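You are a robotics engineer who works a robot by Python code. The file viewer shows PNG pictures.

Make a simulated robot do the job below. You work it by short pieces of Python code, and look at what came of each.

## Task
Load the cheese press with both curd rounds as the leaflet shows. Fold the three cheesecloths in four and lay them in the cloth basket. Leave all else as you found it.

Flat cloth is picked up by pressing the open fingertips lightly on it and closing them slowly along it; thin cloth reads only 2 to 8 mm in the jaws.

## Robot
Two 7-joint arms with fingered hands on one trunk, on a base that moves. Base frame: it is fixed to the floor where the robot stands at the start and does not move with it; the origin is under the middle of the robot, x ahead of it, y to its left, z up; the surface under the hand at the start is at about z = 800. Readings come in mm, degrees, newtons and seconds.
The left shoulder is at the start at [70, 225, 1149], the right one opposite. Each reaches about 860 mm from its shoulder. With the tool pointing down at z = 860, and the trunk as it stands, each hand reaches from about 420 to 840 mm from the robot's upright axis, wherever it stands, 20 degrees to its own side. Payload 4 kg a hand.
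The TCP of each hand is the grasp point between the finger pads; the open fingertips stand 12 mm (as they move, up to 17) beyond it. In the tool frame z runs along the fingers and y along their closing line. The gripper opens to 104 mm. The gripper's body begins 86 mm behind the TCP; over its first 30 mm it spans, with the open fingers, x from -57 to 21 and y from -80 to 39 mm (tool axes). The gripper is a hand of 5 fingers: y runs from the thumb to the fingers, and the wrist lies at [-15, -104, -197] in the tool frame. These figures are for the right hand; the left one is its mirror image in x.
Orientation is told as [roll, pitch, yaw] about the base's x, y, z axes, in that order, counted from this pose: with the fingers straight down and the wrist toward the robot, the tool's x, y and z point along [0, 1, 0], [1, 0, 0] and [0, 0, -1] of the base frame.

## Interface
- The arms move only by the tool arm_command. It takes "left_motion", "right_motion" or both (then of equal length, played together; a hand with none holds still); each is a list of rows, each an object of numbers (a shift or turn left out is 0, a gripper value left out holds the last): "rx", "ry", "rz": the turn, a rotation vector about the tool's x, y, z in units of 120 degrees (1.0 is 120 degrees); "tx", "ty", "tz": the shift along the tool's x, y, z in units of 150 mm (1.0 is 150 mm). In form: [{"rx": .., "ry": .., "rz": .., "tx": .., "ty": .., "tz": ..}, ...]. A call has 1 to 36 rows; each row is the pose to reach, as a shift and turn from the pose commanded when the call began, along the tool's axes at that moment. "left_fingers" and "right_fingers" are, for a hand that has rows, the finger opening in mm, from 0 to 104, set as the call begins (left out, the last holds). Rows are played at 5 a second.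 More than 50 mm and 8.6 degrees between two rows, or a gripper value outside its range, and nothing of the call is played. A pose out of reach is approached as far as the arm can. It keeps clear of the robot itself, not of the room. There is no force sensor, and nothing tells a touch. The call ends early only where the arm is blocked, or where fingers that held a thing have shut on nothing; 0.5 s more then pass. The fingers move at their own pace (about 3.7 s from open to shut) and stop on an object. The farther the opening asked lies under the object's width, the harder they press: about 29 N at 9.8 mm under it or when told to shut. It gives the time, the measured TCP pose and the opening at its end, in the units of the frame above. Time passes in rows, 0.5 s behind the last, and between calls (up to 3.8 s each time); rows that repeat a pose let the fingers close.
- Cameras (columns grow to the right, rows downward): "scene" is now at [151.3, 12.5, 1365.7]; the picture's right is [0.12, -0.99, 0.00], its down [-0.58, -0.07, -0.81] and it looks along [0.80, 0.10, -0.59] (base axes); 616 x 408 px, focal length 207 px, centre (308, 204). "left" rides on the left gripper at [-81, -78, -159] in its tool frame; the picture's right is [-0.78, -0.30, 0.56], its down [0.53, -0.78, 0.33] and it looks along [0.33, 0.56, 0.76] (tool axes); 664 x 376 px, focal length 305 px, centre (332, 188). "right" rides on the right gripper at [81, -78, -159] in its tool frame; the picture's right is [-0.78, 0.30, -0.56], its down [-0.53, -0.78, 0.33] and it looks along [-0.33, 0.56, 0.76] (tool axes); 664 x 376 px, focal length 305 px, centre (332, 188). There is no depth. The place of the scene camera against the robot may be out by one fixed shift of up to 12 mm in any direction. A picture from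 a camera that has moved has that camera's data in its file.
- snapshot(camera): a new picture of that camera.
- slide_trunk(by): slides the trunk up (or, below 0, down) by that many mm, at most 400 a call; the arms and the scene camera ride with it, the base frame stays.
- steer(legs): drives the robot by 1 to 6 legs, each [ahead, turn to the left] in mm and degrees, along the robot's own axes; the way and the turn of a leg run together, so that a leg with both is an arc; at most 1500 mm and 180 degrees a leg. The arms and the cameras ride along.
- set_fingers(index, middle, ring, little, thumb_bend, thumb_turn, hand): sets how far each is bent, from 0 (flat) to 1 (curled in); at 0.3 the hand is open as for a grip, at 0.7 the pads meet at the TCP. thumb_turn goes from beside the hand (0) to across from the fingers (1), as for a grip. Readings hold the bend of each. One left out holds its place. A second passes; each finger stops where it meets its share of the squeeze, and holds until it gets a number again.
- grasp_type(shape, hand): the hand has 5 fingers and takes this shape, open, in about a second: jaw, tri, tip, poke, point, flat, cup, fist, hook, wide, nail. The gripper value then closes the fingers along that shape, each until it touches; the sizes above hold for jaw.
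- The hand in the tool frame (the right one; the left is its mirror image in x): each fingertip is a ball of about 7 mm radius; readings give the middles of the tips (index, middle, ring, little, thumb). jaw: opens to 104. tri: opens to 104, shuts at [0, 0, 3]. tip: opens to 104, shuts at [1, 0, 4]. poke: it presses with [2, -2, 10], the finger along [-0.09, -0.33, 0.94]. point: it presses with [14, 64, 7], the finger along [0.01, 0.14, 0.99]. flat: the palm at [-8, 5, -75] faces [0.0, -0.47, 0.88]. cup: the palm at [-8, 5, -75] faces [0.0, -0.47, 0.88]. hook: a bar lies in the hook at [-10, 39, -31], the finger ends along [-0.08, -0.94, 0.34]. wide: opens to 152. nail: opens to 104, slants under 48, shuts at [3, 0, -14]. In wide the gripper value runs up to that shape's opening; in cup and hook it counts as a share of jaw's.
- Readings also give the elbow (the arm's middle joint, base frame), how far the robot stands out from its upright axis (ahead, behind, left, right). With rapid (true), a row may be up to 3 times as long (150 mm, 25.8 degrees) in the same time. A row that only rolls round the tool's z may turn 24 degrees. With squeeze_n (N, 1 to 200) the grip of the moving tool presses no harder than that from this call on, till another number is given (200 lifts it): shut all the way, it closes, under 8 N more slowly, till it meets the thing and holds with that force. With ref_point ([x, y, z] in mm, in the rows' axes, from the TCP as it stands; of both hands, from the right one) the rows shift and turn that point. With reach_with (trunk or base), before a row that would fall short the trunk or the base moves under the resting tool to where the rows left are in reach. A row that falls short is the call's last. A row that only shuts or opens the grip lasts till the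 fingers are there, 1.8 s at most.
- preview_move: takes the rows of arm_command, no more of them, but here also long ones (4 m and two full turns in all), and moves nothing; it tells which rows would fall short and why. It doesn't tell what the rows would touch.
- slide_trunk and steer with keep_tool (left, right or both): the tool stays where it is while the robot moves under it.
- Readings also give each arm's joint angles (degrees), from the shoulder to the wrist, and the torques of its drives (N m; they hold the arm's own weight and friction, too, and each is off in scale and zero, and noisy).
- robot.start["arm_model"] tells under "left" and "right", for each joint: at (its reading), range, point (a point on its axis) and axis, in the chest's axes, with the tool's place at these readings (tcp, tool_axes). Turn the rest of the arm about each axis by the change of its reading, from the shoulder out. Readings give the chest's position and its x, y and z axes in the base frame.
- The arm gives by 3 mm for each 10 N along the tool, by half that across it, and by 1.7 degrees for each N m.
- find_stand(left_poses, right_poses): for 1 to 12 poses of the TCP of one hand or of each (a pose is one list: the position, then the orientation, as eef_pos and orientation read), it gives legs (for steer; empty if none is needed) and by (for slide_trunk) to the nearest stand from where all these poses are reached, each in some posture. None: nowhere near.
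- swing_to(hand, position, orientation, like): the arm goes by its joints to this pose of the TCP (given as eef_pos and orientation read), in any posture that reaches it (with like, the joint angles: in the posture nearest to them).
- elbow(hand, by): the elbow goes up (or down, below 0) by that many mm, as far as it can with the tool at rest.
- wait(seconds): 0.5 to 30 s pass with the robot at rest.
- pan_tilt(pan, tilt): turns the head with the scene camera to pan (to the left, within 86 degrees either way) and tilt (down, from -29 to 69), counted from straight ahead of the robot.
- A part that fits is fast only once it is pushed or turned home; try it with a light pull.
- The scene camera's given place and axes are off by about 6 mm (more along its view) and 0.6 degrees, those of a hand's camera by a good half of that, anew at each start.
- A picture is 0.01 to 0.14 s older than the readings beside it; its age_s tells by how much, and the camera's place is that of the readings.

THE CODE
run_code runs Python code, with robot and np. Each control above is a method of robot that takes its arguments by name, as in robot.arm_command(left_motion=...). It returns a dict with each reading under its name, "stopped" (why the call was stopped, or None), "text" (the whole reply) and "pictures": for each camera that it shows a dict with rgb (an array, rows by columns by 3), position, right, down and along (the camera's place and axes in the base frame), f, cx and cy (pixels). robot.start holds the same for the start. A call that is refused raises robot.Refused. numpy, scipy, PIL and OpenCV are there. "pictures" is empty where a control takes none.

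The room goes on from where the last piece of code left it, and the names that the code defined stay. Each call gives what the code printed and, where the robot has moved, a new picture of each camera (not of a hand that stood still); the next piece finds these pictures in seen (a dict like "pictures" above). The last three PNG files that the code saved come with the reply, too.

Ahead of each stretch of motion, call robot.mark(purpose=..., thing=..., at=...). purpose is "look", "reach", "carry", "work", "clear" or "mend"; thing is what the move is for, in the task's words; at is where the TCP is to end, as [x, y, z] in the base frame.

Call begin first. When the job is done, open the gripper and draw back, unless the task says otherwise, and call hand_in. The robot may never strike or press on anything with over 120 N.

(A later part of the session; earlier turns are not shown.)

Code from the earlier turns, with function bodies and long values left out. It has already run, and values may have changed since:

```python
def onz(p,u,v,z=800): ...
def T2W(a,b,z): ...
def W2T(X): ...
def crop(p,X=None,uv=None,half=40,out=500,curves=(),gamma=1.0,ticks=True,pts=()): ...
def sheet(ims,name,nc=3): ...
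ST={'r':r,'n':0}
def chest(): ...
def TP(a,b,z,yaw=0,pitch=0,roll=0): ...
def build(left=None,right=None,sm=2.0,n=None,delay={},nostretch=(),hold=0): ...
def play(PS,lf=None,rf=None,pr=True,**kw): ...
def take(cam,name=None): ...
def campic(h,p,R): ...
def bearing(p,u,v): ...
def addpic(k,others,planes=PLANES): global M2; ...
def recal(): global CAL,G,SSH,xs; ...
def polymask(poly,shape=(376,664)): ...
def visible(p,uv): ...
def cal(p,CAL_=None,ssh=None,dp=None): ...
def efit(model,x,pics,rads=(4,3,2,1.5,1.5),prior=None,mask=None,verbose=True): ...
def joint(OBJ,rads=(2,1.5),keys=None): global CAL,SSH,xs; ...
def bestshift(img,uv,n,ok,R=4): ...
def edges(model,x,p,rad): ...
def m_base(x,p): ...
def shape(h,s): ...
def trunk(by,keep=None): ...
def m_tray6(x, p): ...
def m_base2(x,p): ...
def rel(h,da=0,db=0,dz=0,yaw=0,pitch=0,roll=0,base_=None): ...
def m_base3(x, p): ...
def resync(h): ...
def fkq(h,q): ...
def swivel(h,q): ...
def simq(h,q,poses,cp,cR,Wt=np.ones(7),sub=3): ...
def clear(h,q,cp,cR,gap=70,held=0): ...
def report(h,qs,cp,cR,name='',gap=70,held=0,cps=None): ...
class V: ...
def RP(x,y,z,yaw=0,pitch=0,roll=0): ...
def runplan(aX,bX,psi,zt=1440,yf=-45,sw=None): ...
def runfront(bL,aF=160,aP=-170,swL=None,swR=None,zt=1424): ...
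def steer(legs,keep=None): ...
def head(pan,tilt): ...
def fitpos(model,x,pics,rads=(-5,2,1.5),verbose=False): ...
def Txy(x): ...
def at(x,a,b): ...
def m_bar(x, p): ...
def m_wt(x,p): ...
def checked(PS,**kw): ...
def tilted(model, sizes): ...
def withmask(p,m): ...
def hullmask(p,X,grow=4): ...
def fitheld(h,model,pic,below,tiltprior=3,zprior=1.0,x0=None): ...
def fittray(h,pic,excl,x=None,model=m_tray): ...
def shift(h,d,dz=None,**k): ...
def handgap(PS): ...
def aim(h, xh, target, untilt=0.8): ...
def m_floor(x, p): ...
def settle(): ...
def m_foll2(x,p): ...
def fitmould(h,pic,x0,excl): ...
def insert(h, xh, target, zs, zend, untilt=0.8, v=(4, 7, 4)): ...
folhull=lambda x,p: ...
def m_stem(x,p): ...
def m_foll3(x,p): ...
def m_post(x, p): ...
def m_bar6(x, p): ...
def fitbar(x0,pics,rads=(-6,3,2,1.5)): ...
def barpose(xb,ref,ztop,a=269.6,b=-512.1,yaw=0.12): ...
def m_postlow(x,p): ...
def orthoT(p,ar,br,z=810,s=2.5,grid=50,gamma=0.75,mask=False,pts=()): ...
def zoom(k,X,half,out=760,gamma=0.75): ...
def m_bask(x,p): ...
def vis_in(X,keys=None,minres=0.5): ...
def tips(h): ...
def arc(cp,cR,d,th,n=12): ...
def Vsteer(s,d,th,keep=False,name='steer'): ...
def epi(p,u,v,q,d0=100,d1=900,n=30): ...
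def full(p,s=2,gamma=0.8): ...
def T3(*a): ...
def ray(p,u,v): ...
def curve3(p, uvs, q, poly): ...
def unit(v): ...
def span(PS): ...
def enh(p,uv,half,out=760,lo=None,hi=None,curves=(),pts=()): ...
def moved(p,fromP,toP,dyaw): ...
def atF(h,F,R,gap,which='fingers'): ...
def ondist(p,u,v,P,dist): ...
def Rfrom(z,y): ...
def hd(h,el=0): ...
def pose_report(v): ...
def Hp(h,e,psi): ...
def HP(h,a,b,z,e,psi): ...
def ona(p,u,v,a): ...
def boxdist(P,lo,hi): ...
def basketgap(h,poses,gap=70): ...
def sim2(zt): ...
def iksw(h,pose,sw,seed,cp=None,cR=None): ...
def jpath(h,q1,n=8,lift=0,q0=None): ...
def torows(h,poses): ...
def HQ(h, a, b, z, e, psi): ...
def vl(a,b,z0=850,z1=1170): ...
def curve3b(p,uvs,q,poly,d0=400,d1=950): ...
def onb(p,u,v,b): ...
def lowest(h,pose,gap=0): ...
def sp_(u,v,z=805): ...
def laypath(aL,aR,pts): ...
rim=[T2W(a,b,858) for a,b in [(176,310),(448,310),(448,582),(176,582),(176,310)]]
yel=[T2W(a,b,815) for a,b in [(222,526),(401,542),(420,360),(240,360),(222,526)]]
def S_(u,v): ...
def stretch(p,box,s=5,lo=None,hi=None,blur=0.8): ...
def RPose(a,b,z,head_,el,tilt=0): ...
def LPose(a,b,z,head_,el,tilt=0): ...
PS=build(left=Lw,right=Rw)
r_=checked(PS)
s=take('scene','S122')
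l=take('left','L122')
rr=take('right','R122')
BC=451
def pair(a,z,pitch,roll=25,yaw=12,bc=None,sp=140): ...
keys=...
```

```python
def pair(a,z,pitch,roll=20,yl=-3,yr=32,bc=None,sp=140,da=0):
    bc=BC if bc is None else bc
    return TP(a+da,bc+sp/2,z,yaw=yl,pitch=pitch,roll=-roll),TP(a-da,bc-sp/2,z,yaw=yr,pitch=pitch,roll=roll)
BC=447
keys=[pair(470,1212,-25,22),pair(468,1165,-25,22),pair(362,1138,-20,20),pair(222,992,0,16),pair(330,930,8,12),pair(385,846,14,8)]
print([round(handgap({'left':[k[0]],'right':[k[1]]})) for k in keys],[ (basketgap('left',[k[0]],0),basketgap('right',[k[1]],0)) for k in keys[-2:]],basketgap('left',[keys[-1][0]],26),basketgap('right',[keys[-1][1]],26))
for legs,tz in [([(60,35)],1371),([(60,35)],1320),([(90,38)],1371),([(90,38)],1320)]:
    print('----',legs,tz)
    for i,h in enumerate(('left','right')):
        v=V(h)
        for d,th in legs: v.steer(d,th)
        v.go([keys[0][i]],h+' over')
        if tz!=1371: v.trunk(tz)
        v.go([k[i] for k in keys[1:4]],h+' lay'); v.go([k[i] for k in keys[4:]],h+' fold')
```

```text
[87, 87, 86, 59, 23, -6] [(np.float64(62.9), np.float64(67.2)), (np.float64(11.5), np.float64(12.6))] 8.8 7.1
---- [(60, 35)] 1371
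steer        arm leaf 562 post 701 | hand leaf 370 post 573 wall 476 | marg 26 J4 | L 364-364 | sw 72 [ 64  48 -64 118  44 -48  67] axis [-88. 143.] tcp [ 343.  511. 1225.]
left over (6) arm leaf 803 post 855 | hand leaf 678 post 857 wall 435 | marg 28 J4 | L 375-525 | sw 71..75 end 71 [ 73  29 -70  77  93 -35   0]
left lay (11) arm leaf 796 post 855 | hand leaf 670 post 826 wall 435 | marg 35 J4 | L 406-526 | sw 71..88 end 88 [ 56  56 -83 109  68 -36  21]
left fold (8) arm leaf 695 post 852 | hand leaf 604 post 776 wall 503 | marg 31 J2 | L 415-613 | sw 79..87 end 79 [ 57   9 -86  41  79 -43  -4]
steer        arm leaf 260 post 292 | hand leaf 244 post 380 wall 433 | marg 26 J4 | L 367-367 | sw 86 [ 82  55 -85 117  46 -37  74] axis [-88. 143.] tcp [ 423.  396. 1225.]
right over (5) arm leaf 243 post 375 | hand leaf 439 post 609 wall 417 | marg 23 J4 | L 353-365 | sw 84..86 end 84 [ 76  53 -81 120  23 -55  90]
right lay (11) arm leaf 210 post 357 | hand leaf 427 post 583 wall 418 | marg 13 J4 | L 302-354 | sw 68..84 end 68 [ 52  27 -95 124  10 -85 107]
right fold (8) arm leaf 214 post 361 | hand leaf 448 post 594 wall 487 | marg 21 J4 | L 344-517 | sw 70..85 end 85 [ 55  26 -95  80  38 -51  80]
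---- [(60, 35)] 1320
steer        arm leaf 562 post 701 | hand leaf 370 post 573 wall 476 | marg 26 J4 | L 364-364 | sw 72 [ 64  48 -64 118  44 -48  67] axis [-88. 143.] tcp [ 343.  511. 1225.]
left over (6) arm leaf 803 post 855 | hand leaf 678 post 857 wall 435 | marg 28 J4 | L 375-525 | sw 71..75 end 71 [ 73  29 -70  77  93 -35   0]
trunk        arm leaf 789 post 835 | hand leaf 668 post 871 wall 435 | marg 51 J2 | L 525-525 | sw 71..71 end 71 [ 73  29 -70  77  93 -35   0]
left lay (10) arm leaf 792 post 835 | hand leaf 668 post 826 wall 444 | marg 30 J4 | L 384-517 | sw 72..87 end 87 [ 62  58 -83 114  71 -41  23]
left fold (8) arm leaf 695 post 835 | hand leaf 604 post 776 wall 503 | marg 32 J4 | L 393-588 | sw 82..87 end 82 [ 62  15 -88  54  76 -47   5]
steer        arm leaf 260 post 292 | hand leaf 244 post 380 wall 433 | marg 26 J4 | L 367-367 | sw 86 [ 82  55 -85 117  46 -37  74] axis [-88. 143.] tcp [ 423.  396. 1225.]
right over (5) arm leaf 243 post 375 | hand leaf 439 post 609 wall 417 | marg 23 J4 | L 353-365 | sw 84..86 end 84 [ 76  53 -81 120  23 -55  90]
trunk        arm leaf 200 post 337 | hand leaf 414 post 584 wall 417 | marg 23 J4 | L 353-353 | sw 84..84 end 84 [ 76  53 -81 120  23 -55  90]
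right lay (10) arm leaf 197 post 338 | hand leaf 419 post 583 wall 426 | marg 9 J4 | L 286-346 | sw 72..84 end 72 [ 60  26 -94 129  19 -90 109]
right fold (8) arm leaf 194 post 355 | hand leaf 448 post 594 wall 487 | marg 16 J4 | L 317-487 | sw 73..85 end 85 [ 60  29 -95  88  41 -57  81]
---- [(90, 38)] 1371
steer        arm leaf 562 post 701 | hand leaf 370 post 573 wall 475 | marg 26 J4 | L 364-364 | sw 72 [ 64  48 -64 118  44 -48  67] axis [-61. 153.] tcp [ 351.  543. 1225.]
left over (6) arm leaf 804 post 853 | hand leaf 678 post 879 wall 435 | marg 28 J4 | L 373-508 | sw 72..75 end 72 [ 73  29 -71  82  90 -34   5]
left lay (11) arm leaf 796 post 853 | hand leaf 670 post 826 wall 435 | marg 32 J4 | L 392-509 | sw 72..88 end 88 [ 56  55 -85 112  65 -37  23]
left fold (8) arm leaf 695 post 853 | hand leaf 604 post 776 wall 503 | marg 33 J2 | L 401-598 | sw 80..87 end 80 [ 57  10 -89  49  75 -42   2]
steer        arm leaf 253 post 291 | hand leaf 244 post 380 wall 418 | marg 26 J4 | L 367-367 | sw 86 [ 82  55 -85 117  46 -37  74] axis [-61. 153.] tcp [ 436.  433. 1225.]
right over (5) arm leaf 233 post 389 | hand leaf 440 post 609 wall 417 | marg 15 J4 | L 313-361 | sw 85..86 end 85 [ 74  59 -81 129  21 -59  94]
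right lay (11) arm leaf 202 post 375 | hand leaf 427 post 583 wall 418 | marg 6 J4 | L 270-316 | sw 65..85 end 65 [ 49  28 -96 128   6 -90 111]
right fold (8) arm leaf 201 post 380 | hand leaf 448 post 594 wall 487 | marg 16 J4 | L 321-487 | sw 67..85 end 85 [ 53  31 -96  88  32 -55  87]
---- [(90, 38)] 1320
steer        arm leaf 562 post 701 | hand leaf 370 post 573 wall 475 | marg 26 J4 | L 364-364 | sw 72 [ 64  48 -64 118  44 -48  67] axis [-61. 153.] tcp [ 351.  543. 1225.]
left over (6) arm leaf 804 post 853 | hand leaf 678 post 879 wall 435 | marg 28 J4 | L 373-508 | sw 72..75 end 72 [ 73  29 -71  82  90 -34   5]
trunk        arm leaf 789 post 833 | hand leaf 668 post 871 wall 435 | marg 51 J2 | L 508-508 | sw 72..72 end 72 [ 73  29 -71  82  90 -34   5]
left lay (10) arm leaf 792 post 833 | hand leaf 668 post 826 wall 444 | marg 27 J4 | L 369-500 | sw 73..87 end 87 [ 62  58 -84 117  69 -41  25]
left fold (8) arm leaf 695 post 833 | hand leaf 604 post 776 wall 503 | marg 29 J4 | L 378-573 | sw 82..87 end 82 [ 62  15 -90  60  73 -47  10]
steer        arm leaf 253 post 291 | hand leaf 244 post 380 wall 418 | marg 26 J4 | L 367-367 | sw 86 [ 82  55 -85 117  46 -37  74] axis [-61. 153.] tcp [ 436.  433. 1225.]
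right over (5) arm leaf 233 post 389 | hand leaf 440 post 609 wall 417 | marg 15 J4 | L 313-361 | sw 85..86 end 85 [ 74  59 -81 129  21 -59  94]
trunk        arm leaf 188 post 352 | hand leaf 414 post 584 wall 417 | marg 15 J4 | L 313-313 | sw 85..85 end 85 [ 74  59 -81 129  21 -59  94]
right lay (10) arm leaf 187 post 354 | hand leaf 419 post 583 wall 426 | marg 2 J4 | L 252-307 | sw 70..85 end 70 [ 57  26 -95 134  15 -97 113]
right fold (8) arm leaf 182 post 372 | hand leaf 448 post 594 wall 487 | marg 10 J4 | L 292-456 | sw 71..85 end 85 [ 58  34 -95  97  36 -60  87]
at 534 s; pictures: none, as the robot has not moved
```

```python
import itertools
v=V('left'); v.steer(65,36); cp2,cR2=v.cp,v.cR
S_L=cp2+cR2@fkq('left',v.q)[2]
res=[]
for yl,yr,rl,rr_,pl,pr_ in itertools.product((-20,-10,0),(10,20,30),(8,14,20),(8,14,20,26),(0,8,16),(0,8,16,24)):
    Lp=TP(385,BC+70,847,yaw=yl,pitch=pl,roll=-rl); Rp=TP(385,BC-70,847,yaw=yr,pitch=pr_,roll=rr_)
    W=Lp[0]+Lp[1]@np.array([15,-104,-197.]); L_=np.linalg.norm(W-S_L)
    res.append((round(handgap({'left':[Lp],'right':[Rp]})),round(L_),yl,yr,rl,rr_,pl,pr_))
good=[x for x in res if x[0]>=22 and x[1]<=612]
out=[]
for x in good:
    _,_,yl,yr,rl,rr_,pl,pr_=x
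    out.append((min(basketgap('left',[TP(385,BC+70,847,yaw=yl,pitch=pl,roll=-rl)],20),basketgap('right',[TP(385,BC-70,847,yaw=yr,pitch=pr_,roll=rr_)],20)),)+x)
out.sort(reverse=True); print(len(good)); print(*out[:15],sep='\n')
```

```text
steer        arm leaf 562 post 701 | hand leaf 370 post 573 wall 476 | marg 26 J4 | L 364-364 | sw 72 [ 64  48 -64 118  44 -48  67] axis [-84. 145.] tcp [ 341.  520. 1225.]
278
(np.float64(17.3), 37, 609, -20, 30, 8, 8, 0, 0)
(np.float64(17.3), 22, 594, -10, 30, 8, 8, 0, 0)
(np.float64(14.8), 37, 609, -20, 20, 8, 14, 0, 0)
(np.float64(14.7), 24, 607, -10, 30, 8, 8, 8, 0)
(np.float64(12.7), 27, 609, -20, 30, 8, 8, 0, 8)
(np.float64(11.7), 23, 609, -20, 10, 8, 14, 0, 0)
(np.float64(11.5), 53, 609, -20, 30, 8, 14, 0, 0)
(np.float64(11.5), 37, 594, -10, 30, 8, 14, 0, 0)
(np.float64(11.5), 36, 607, -10, 30, 8, 14, 8, 0)
(np.float64(11.5), 29, 596, 0, 30, 8, 14, 8, 0)
(np.float64(11.5), 23, 582, 0, 30, 8, 14, 0, 0)
(np.float64(11.0), 54, 607, -10, 30, 14, 14, 0, 0)
(np.float64(11.0), 40, 607, -10, 30, 14, 8, 0, 0)
(np.float64(11.0), 39, 607, -10, 20, 14, 14, 0, 0)
(np.float64(11.0), 27, 607, -10, 30, 14, 8, 0, 8)
at 534 s; pictures: none, as the robot has not moved
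```

```python
def pair(a,z,pl,pr_,rl,rr_,yl=-10,yr=30,bc=None,sp=140,da=0):
    bc=BC if bc is None else bc
    return TP(a+da,bc+sp/2,z,yaw=yl,pitch=pl,roll=-rl),TP(a-da,bc-sp/2,z,yaw=yr,pitch=pr_,roll=rr_)
robot.mark(purpose='carry',thing='white cheesecloth, folded in half: over the cloth basket',at=[float(x) for x in T2W(405,BC+70,1215)])
steer([[65,36]]); settle()
k=pair(405,1215,-20,-20,20,20,yl=-5)
PS=build(left=[k[0]+(18,5)],right=[k[1]+(18,5)]); print(len(PS['left']),span(PS),handgap(PS))
r_=checked(PS)
```

```text
t 536.7 chest [-114.2, 122.7, 1371.9] hd 47.78
left T [ 343.2  518.1 1224.8] oriT [-28.1 -20.   23.7] err [0. 0. 0.] gap 0.0 q [ 64  48 -64 118  44 -48  67] elbT [-116  683 1279]
right T [ 423.8  403.6 1225.3] oriT [ 28.3 -20.   47.6] err [0. 0. 0.] gap 0.0 q [ 81  55 -84 117  46 -37  74] elbT [ 418  -93 1343]
axis T [ -84.3  144.9 1371.9] hdT 35.03 [-114.3, 122.8, 47.7]
left settled by [ 0.3 -0.9  0.1]; right settled by [-0.2 -0.3  0.2]; 
8 [138. 136. 134. 133. 134. 136. 139. 140.] 81.72408408977728
left(8)      arm leaf 812 post 856 | hand leaf 683 post 862 wall 499 | marg 27 J4 | L 369-476 | sw 72..75 end 73 [ 73  38 -70  91  88 -41   9]
right(8)     arm leaf 252 post 391 | hand leaf 447 post 621 wall 453 | marg 13 J4 | L 305-363 | sw 84..86 end 84 [ 79  49 -83 130  27 -73  97]
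t 539.2 chest [-114.3, 122.1, 1372.0] hd 47.78
left T [ 404.8  516.6 1215.2] oriT [-20.2 -20.   -4.6] err [-0.2 -0.4  0.2] gap 0.0 q [ 73  38 -70  91  88 -40  10] elbT [ -49  672 1300]
right T [ 404.8  376.9 1214.7] oriT [ 19.9 -20.1  30. ] err [-0.2 -0.1 -0.3] gap 0.0 q [ 78  49 -82 130  27 -73  96] elbT [ 424  -61 1328]
at 539 s; pictures: scene, right, left
```

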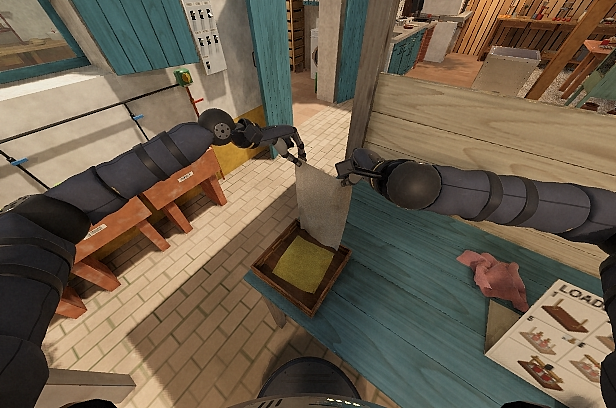

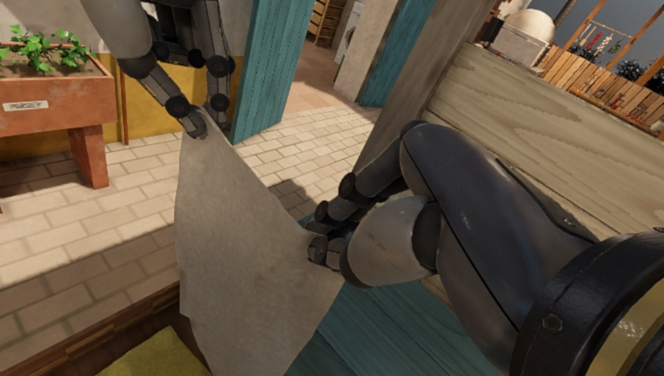

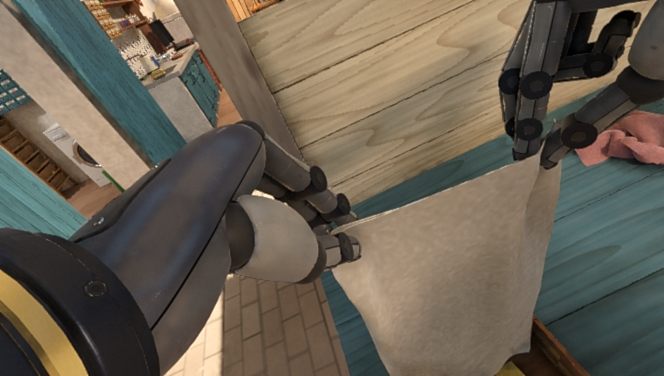

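```python
s=take('scene','S123'); l=take('left','L123'); rr=take('right','R123')
crop(s,uv=(300,250),half=90,out=950,gamma=0.8,curves=[rim,yel,[T2W(405,BC+85,872),T2W(405,BC-85,872)]]).save('s.png'); full(l,1.5,0.65).save('l.png'); full(rr,1.5,0.7).save('r.png')
```

```text
at 543 s; pictures: s.png, l.png, r.png
```

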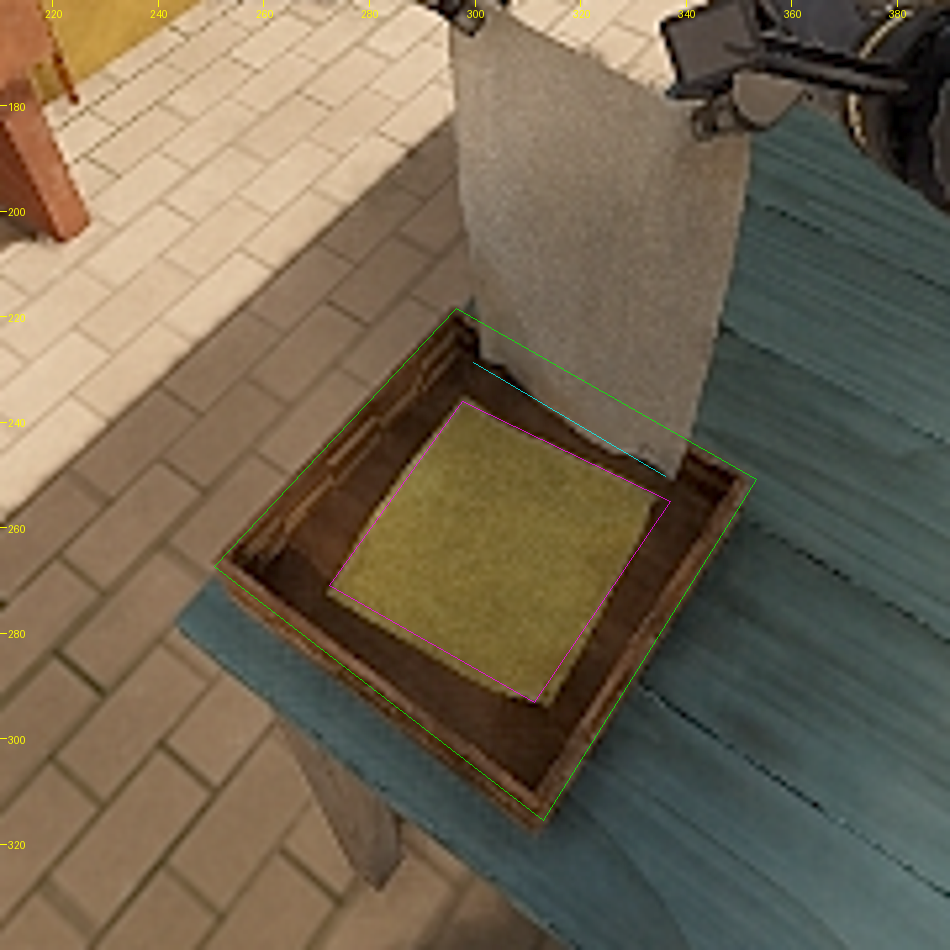

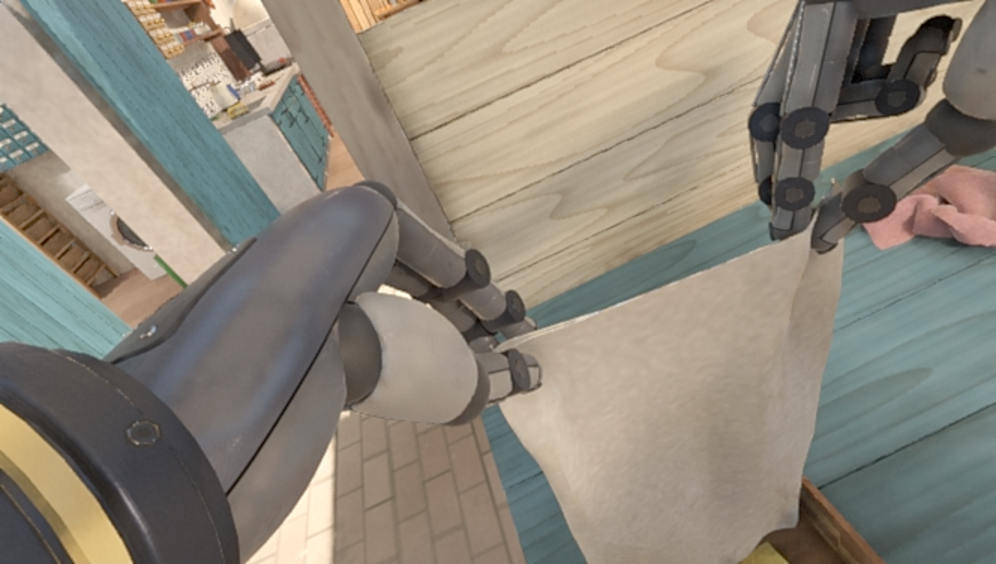

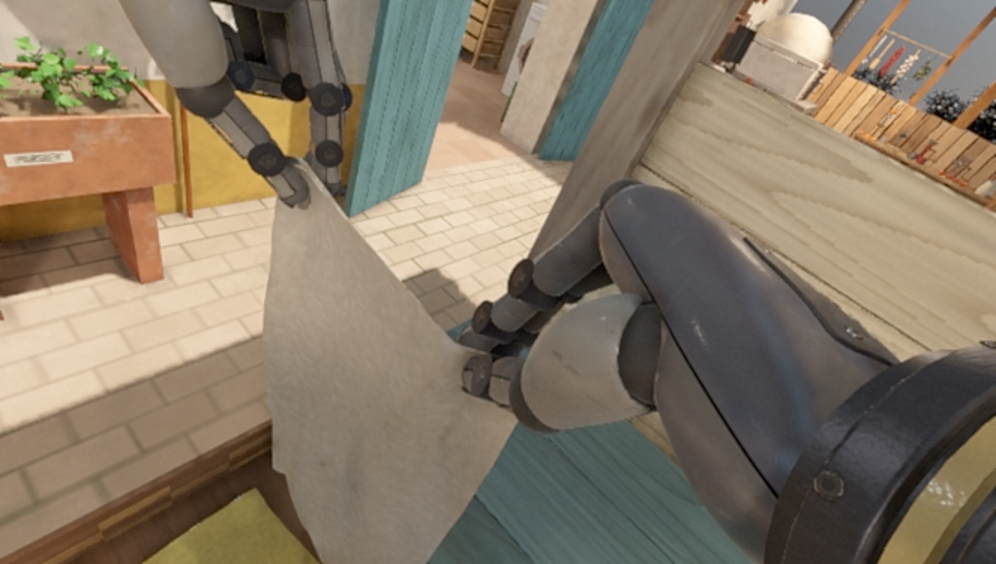

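```python
BC=450
ks=[pair(394,1166,-20,-20,20,20,yl=-5),pair(350,1144,-17,-17,19,19,yl=-6),pair(226,998,-4,0,16,16,yl=-8)]
PS=build(left=[k[0]+(20,5) for k in ks],right=[k[1]+(20,5) for k in ks],sm=1.5); print(len(PS['left']),span(PS),handgap(PS))
robot.mark(purpose='work',thing='white cheesecloth: lay its lower half in the cloth basket for the second fold',at=[float(x) for x in ks[-1][0][0]])
r_=checked(PS)
```

```text
17 [140. 140. 140. 140. 140. 140. 140. 140. 140. 140. 140. 140. 140. 140.
 140. 140. 140.] 64.82085779637578
left(17)     arm leaf 819 post 855 | hand leaf 679 post 839 wall 500 | marg 36 J4 | L 412-476 | sw 73..87 end 87 [ 54  56 -81 107  76 -34   8]
right(17)    arm leaf 224 post 387 | hand leaf 474 post 598 wall 483 | marg 11 J4 | L 294-334 | sw 71..83 end 71 [ 55  26 -97 124  12 -87 112]
t 546.6 chest [-114.3, 122.3, 1372.4] hd 47.78
left T [225.2 520.  997.4] oriT [-15.9  -4.2  -8. ] err [-0.8  0.  -0.6] gap 0.0 q [ 54  56 -81 107  75 -33   8] elbT [-172  678 1257]
right T [226.1 381.1 997.4] oriT [15.8 -0.4 29.8] err [ 0.1  1.1 -0.6] gap 0.0 q [ 55  26 -98 124  12 -87 112] elbT [ 378   41 1196]
at 547 s; pictures: scene, right, left
```

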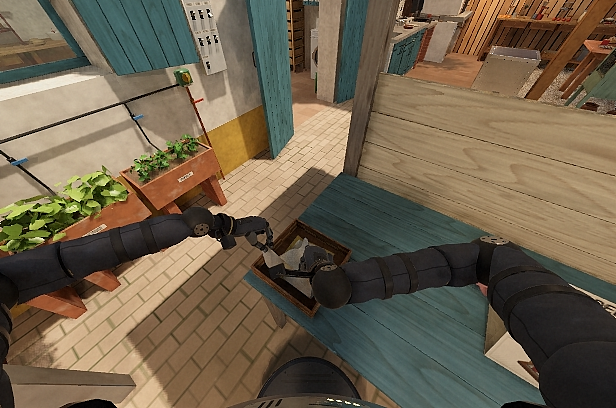

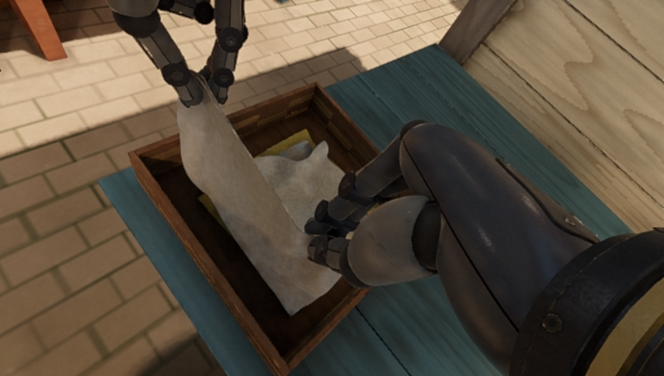

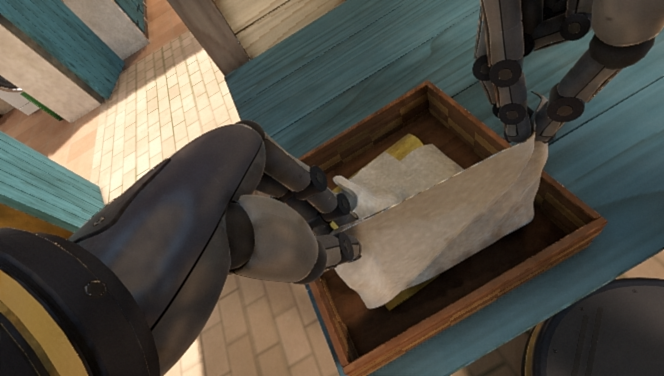

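```python
s=take('scene','S124'); l=take('left','L124'); rr=take('right','R124')
ims=[orthoT(p,(160,460),(300,600),z=824,s=2.1,gamma=0.65) for p in (s,l,rr)]
sheet(ims,'a1.png',3); full(l,1.5,0.65).save('l.png'); full(rr,1.5,0.7).save('r.png')
```

```text
at 550 s; pictures: a1.png, l.png, r.png
```

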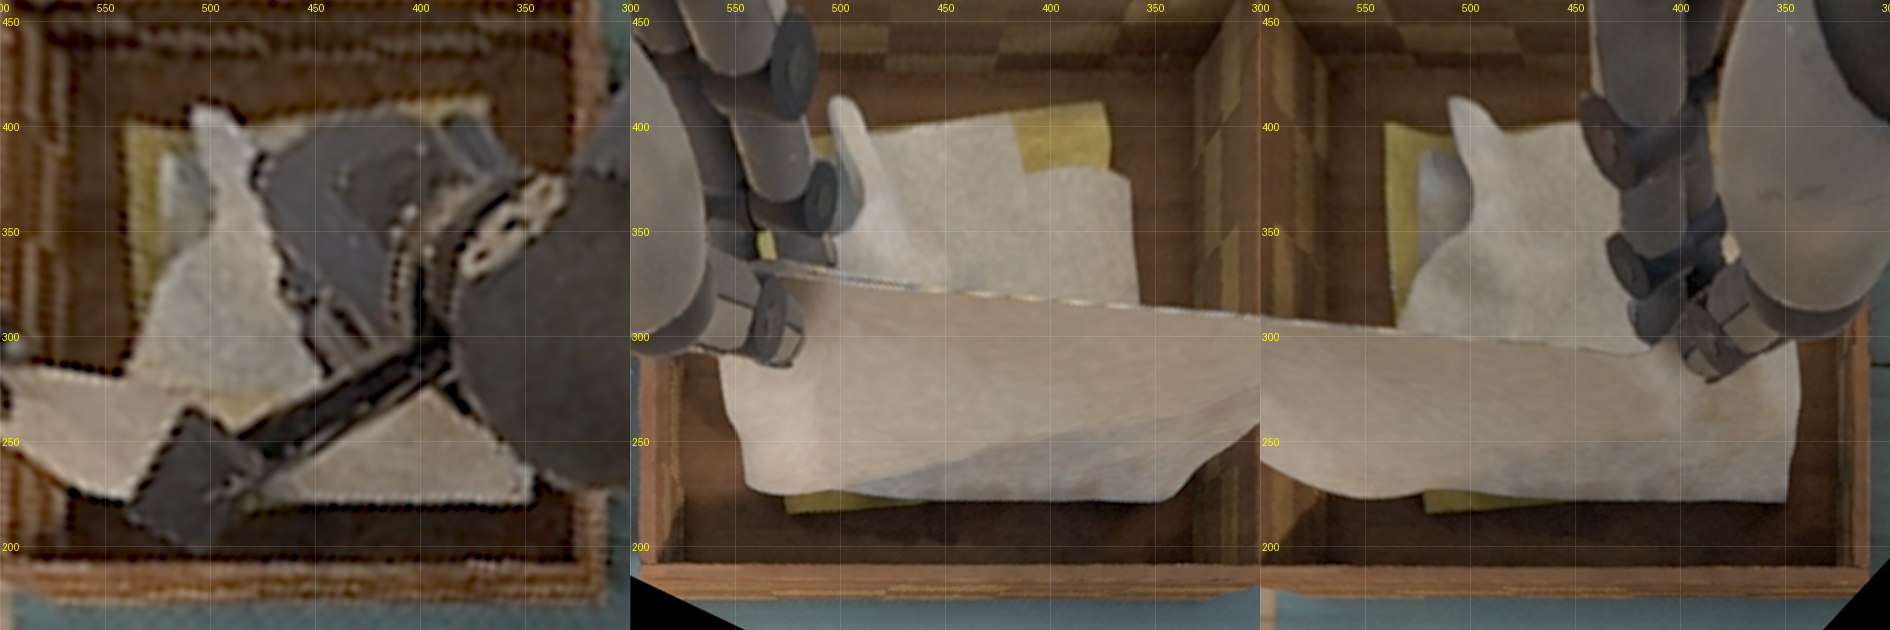

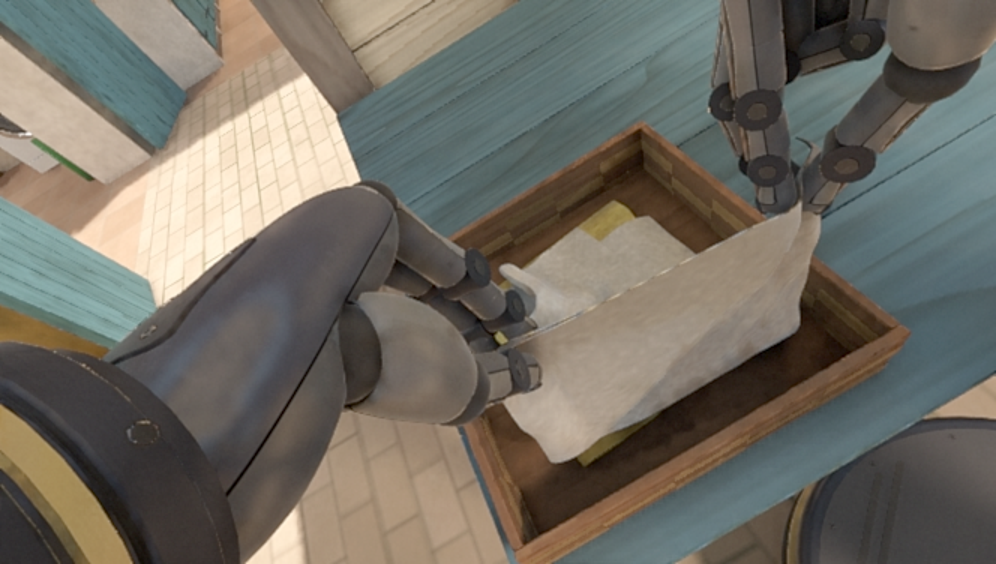

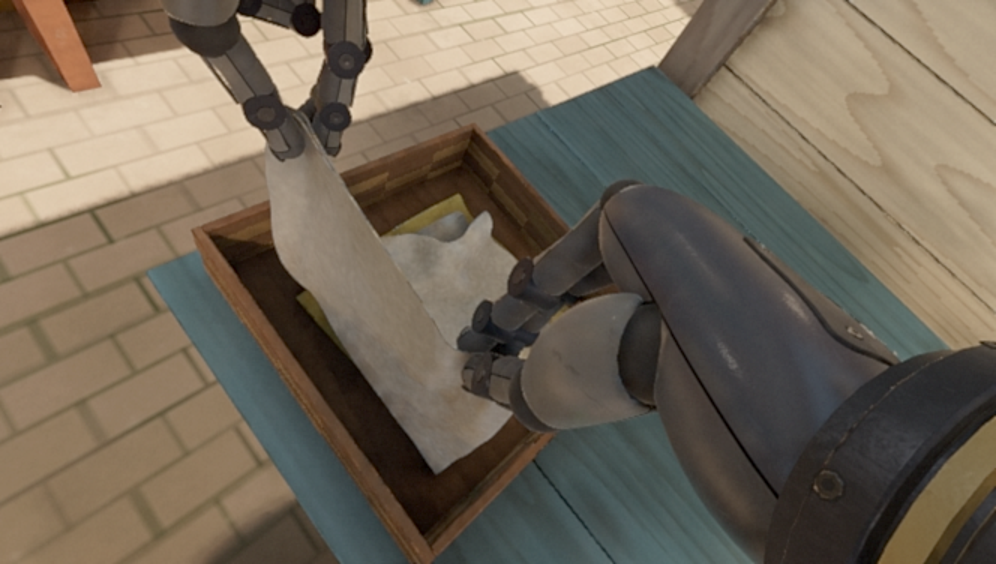

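```python
ks=[pair(340,1135,-16,-16,19,19,yl=-6)+((26,),),pair(388,1192,-20,-20,20,20,yl=-5,bc=440)+((22,),),pair(398,1186,-20,-20,20,20,yl=-5,bc=416)+((14,),),pair(396,1156,-20,-20,20,20,yl=-5,bc=415)+((10,),),
    pair(378,1150,-19,-19,20,20,yl=-5,bc=450)+((9,),),pair(345,1136,-17,-17,19,19,yl=-6,bc=462)+((12,),),pair(228,1000,-4,0,16,16,yl=-8,bc=456)+((20,),)]
PS=build(left=[k[0]+(k[2][0],5) for k in ks],right=[k[1]+(k[2][0],5) for k in ks],sm=1.3); print(len(PS['left']),span(PS).max(),handgap(PS))
print([tuple(W2T(p).round().astype(int).tolist()) for p,R in PS['right']])
robot.mark(purpose='mend',thing='white cheesecloth: lay its lower half again to draw out a pleat',at=[float(x) for x in ks[-1][0][0]])
r_=checked(PS)
```

```text
34 140.0 64.82085779637578
[(232, 380, 1006), (248, 380, 1024), (264, 380, 1044), (280, 380, 1063), (296, 380, 1082), (312, 380, 1102), (328, 380, 1121), (344, 379, 1139), (358, 376, 1156), (371, 374, 1172), (384, 370, 1187), (392, 361, 1190), (396, 350, 1186), (397, 346, 1178), (397, 345, 1169), (396, 346, 1159), (393, 350, 1155), (389, 358, 1154), (385, 366, 1152), (381, 373, 1151), (376, 380, 1149), (366, 384, 1145), (356, 388, 1141), (346, 391, 1135), (334, 391, 1123), (321, 391, 1108), (308, 390, 1093), (296, 389, 1079), (283, 389, 1064), (270, 388, 1049), (258, 388, 1035), (245, 387, 1020), (233, 386, 1006), (228, 386, 1000)]
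left(34)     arm leaf 784 post 856 | hand leaf 643 post 840 wall 506 | marg 36 J4 | L 412-463 | sw 74..87 end 87 [ 54  56 -80 106  78 -34   6]
right(34)    arm leaf 225 post 362 | hand leaf 442 post 569 wall 489 | marg 9 J4 | L 284-338 | sw 71..85 end 71 [ 55  26 -96 123  13 -87 111]
t 557.9 chest [-114.1, 122.2, 1371.7] hd 47.78
left T [227.2 526.5 999.6] oriT [-15.9  -4.1  -7.7] err [-0.8  0.5 -0.4] gap 0.0 q [ 55  56 -80 106  77 -34   6] elbT [-171  679 1258]
right T [228.1 386.4 999.4] oriT [15.7 -0.2 30. ] err [ 0.1  0.4 -0.6] gap 0.0 q [ 56  25 -97 123  13 -87 111] elbT [ 379   44 1197]
at 558 s; pictures: scene, right, left
```

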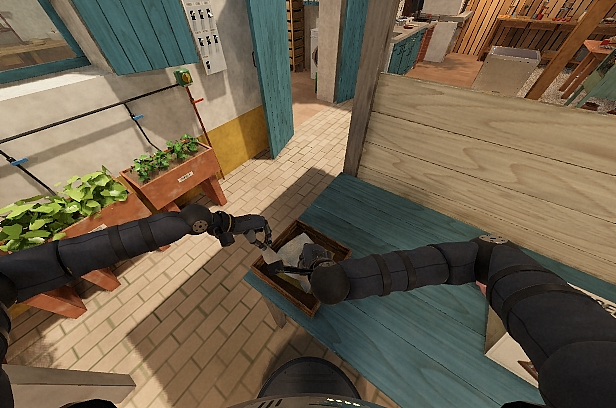

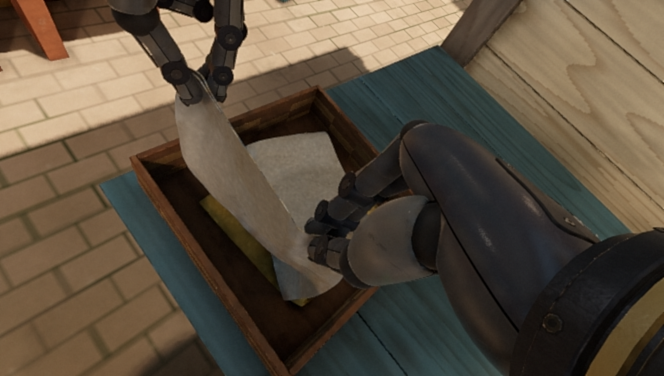

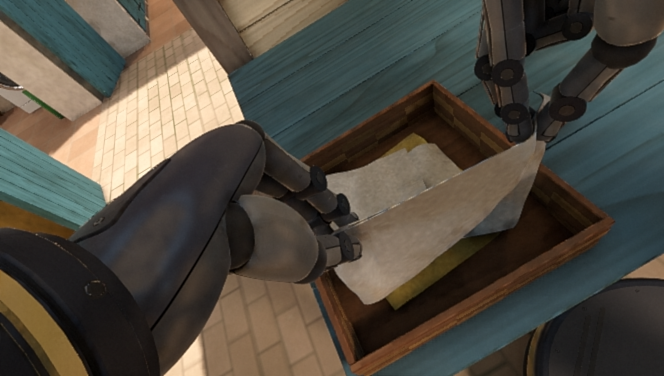

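```python
s=take('scene','S125'); l=take('left','L125'); rr=take('right','R125')
ims=[orthoT(p,(160,460),(300,600),z=824,s=2.1,gamma=0.65) for p in (s,l,rr)]
sheet(ims,'a1.png',3); a_=crop(l,uv=(400,200),half=90,out=800,gamma=0.8); b_=crop(rr,uv=(290,180),half=90,out=800,gamma=0.8); sheet([a_,b_],'a2.png',2)
```

```text
at 560 s; pictures: a1.png, a2.png
```

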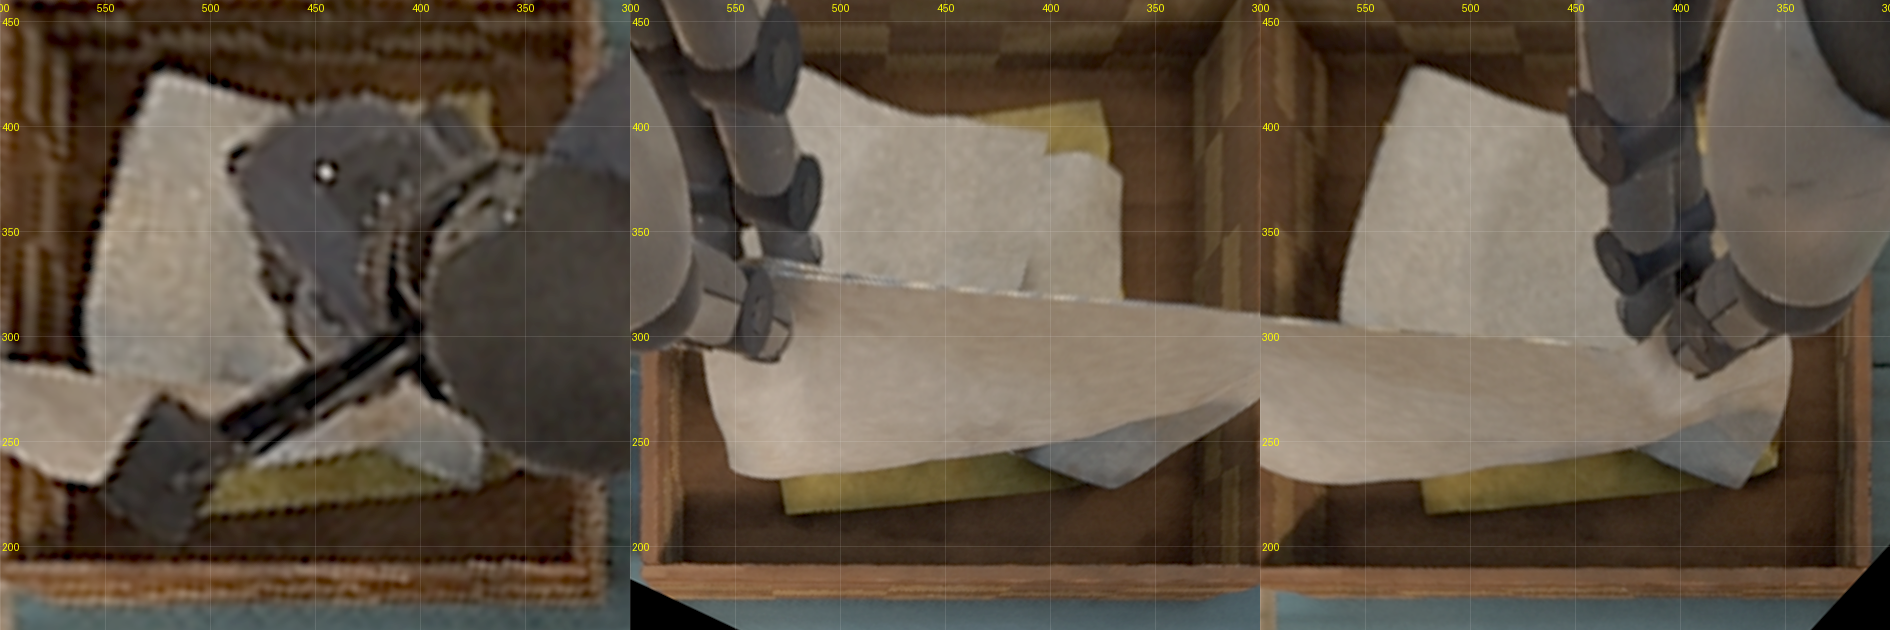

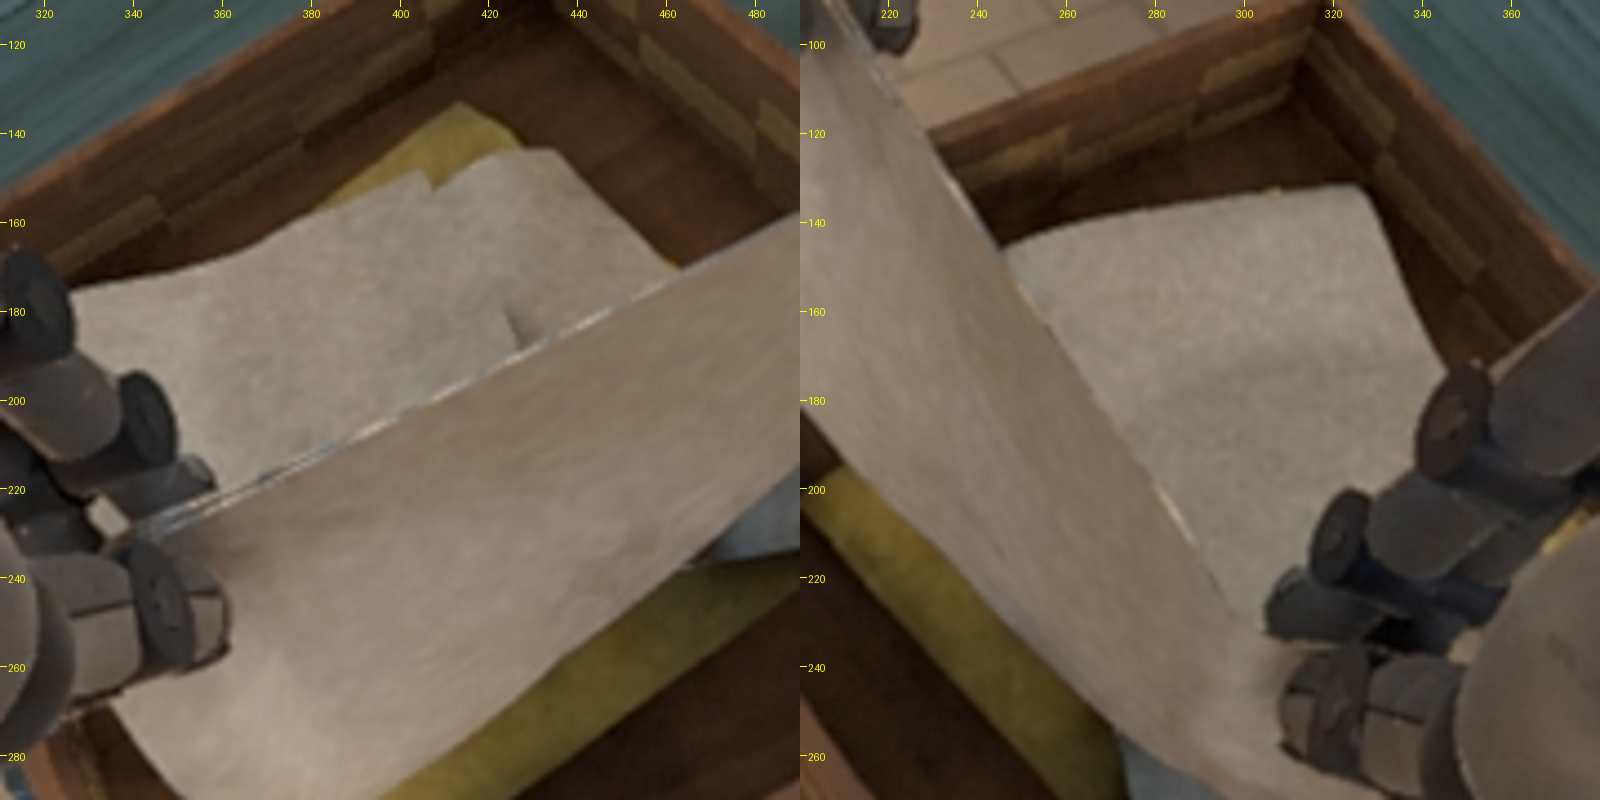

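```python
v_=(19,5)
Lw=[TP(318,526,966,yaw=-9,pitch=-3,roll=-13)+v_,TP(376,525,905,yaw=-10,pitch=-3,roll=-10)+v_,TP(399,523,848,yaw=-10,pitch=-4,roll=-8)+(14,5)]
Rw=[TP(302,387,964,yaw=30,pitch=0,roll=14)+v_,TP(356,387,904,yaw=30,pitch=0,roll=13)+v_,TP(378,385,848,yaw=30,pitch=0,roll=12)+(14,5)]
PS=build(left=Lw,right=Rw,sm=1.5); print(len(PS['left']),span(PS),handgap(PS),basketgap('left',PS['left'],22),basketgap('right',PS['right'],22))
cp,cR=chest()
for h,v in PS.items():
    qs=simq(h,ST['r'][h+'_joint angles'],v,cp,cR,sub=2); report(h,qs,cp,cR,h)
print(robot.preview_move(**{h+'_motion':torows(h,v[:36]) for h,v in PS.items()})['text'][:100])
```

```text
16 [140. 140. 140. 139. 139. 139. 140. 139. 139. 139. 139. 139. 139. 140.
 140. 140.] 32.76245472037522 10.2 17.2
left         arm leaf 724 post 855 | hand leaf 632 post 793 wall 494 | marg 38 J2 | L 420-600 | sw 74..87 end 74 [ 51  15 -79  48  88 -28 -27]
right        arm leaf 214 post 363 | hand leaf 432 post 584 wall 500 | marg 21 J4 | L 341-487 | sw 72..85 end 85 [ 52  29 -99  88  10 -52 104]
every row is in reach
left fingertips at the last pose, as now bent (base frame): [[279.0, 589.0, 84
at 563 s; pictures: scene
```

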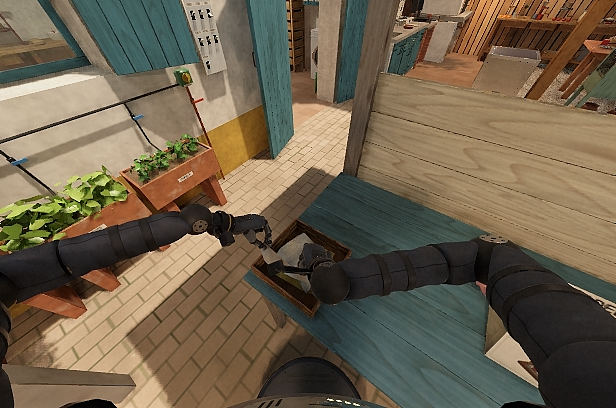

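```python
robot.mark(purpose='work',thing='white cheesecloth: second fold, in the cloth basket',at=[float(x) for x in Lw[-1][0]])
r_=play(PS)
```

```text
t 566.4 chest [-114.2, 122.0, 1371.8] hd 47.78
left T [398.8 523.1 848.1] oriT [ -8.2  -4.1 -10.2] err [-0.2  0.1  0.1] gap 0.0 q [ 50  15 -78  48  88 -29 -28] elbT [  11  569 1169]
right T [378.6 386.2 847.5] oriT [12.3 -0.2 29.8] err [ 0.6  1.2 -0.5] gap 0.0 q [ 52  29 -99  88  10 -51 104] elbT [ 373   17 1184]
at 566 s; pictures: scene, right, left
```

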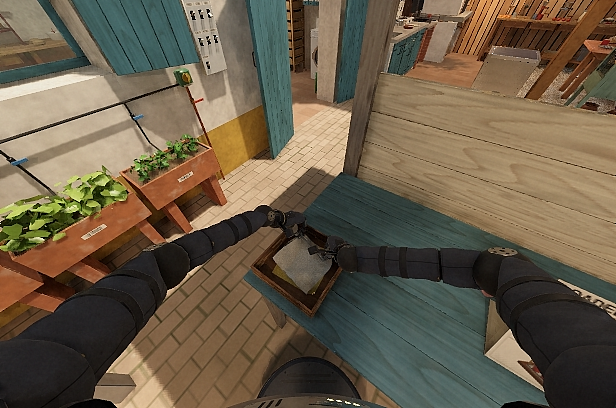

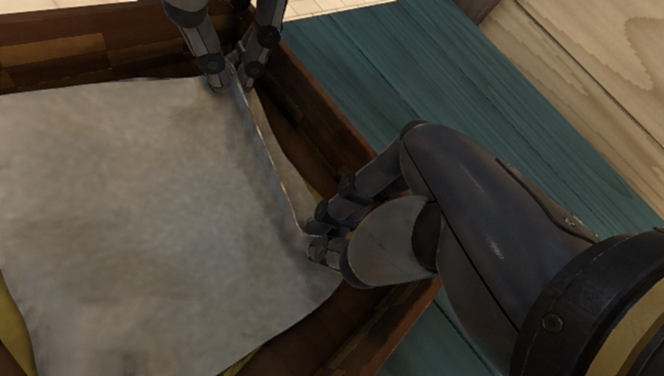

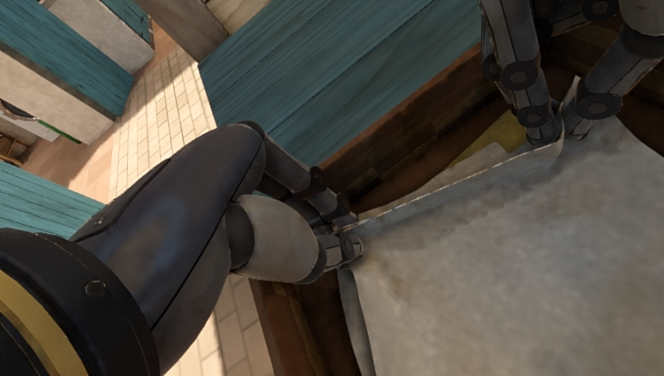

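```python
s=take('scene','S126'); l=take('left','L126'); rr=take('right','R126')
ims=[orthoT(p,(160,460),(300,600),z=832,s=2.1,gamma=0.65) for p in (s,l,rr)]
sheet(ims,'a1.png',3); full(l,1.5,0.6).save('l.png'); full(rr,1.5,0.6).save('r.png')
```

```text
at 566 s; pictures: a1.png, l.png, r.png
```

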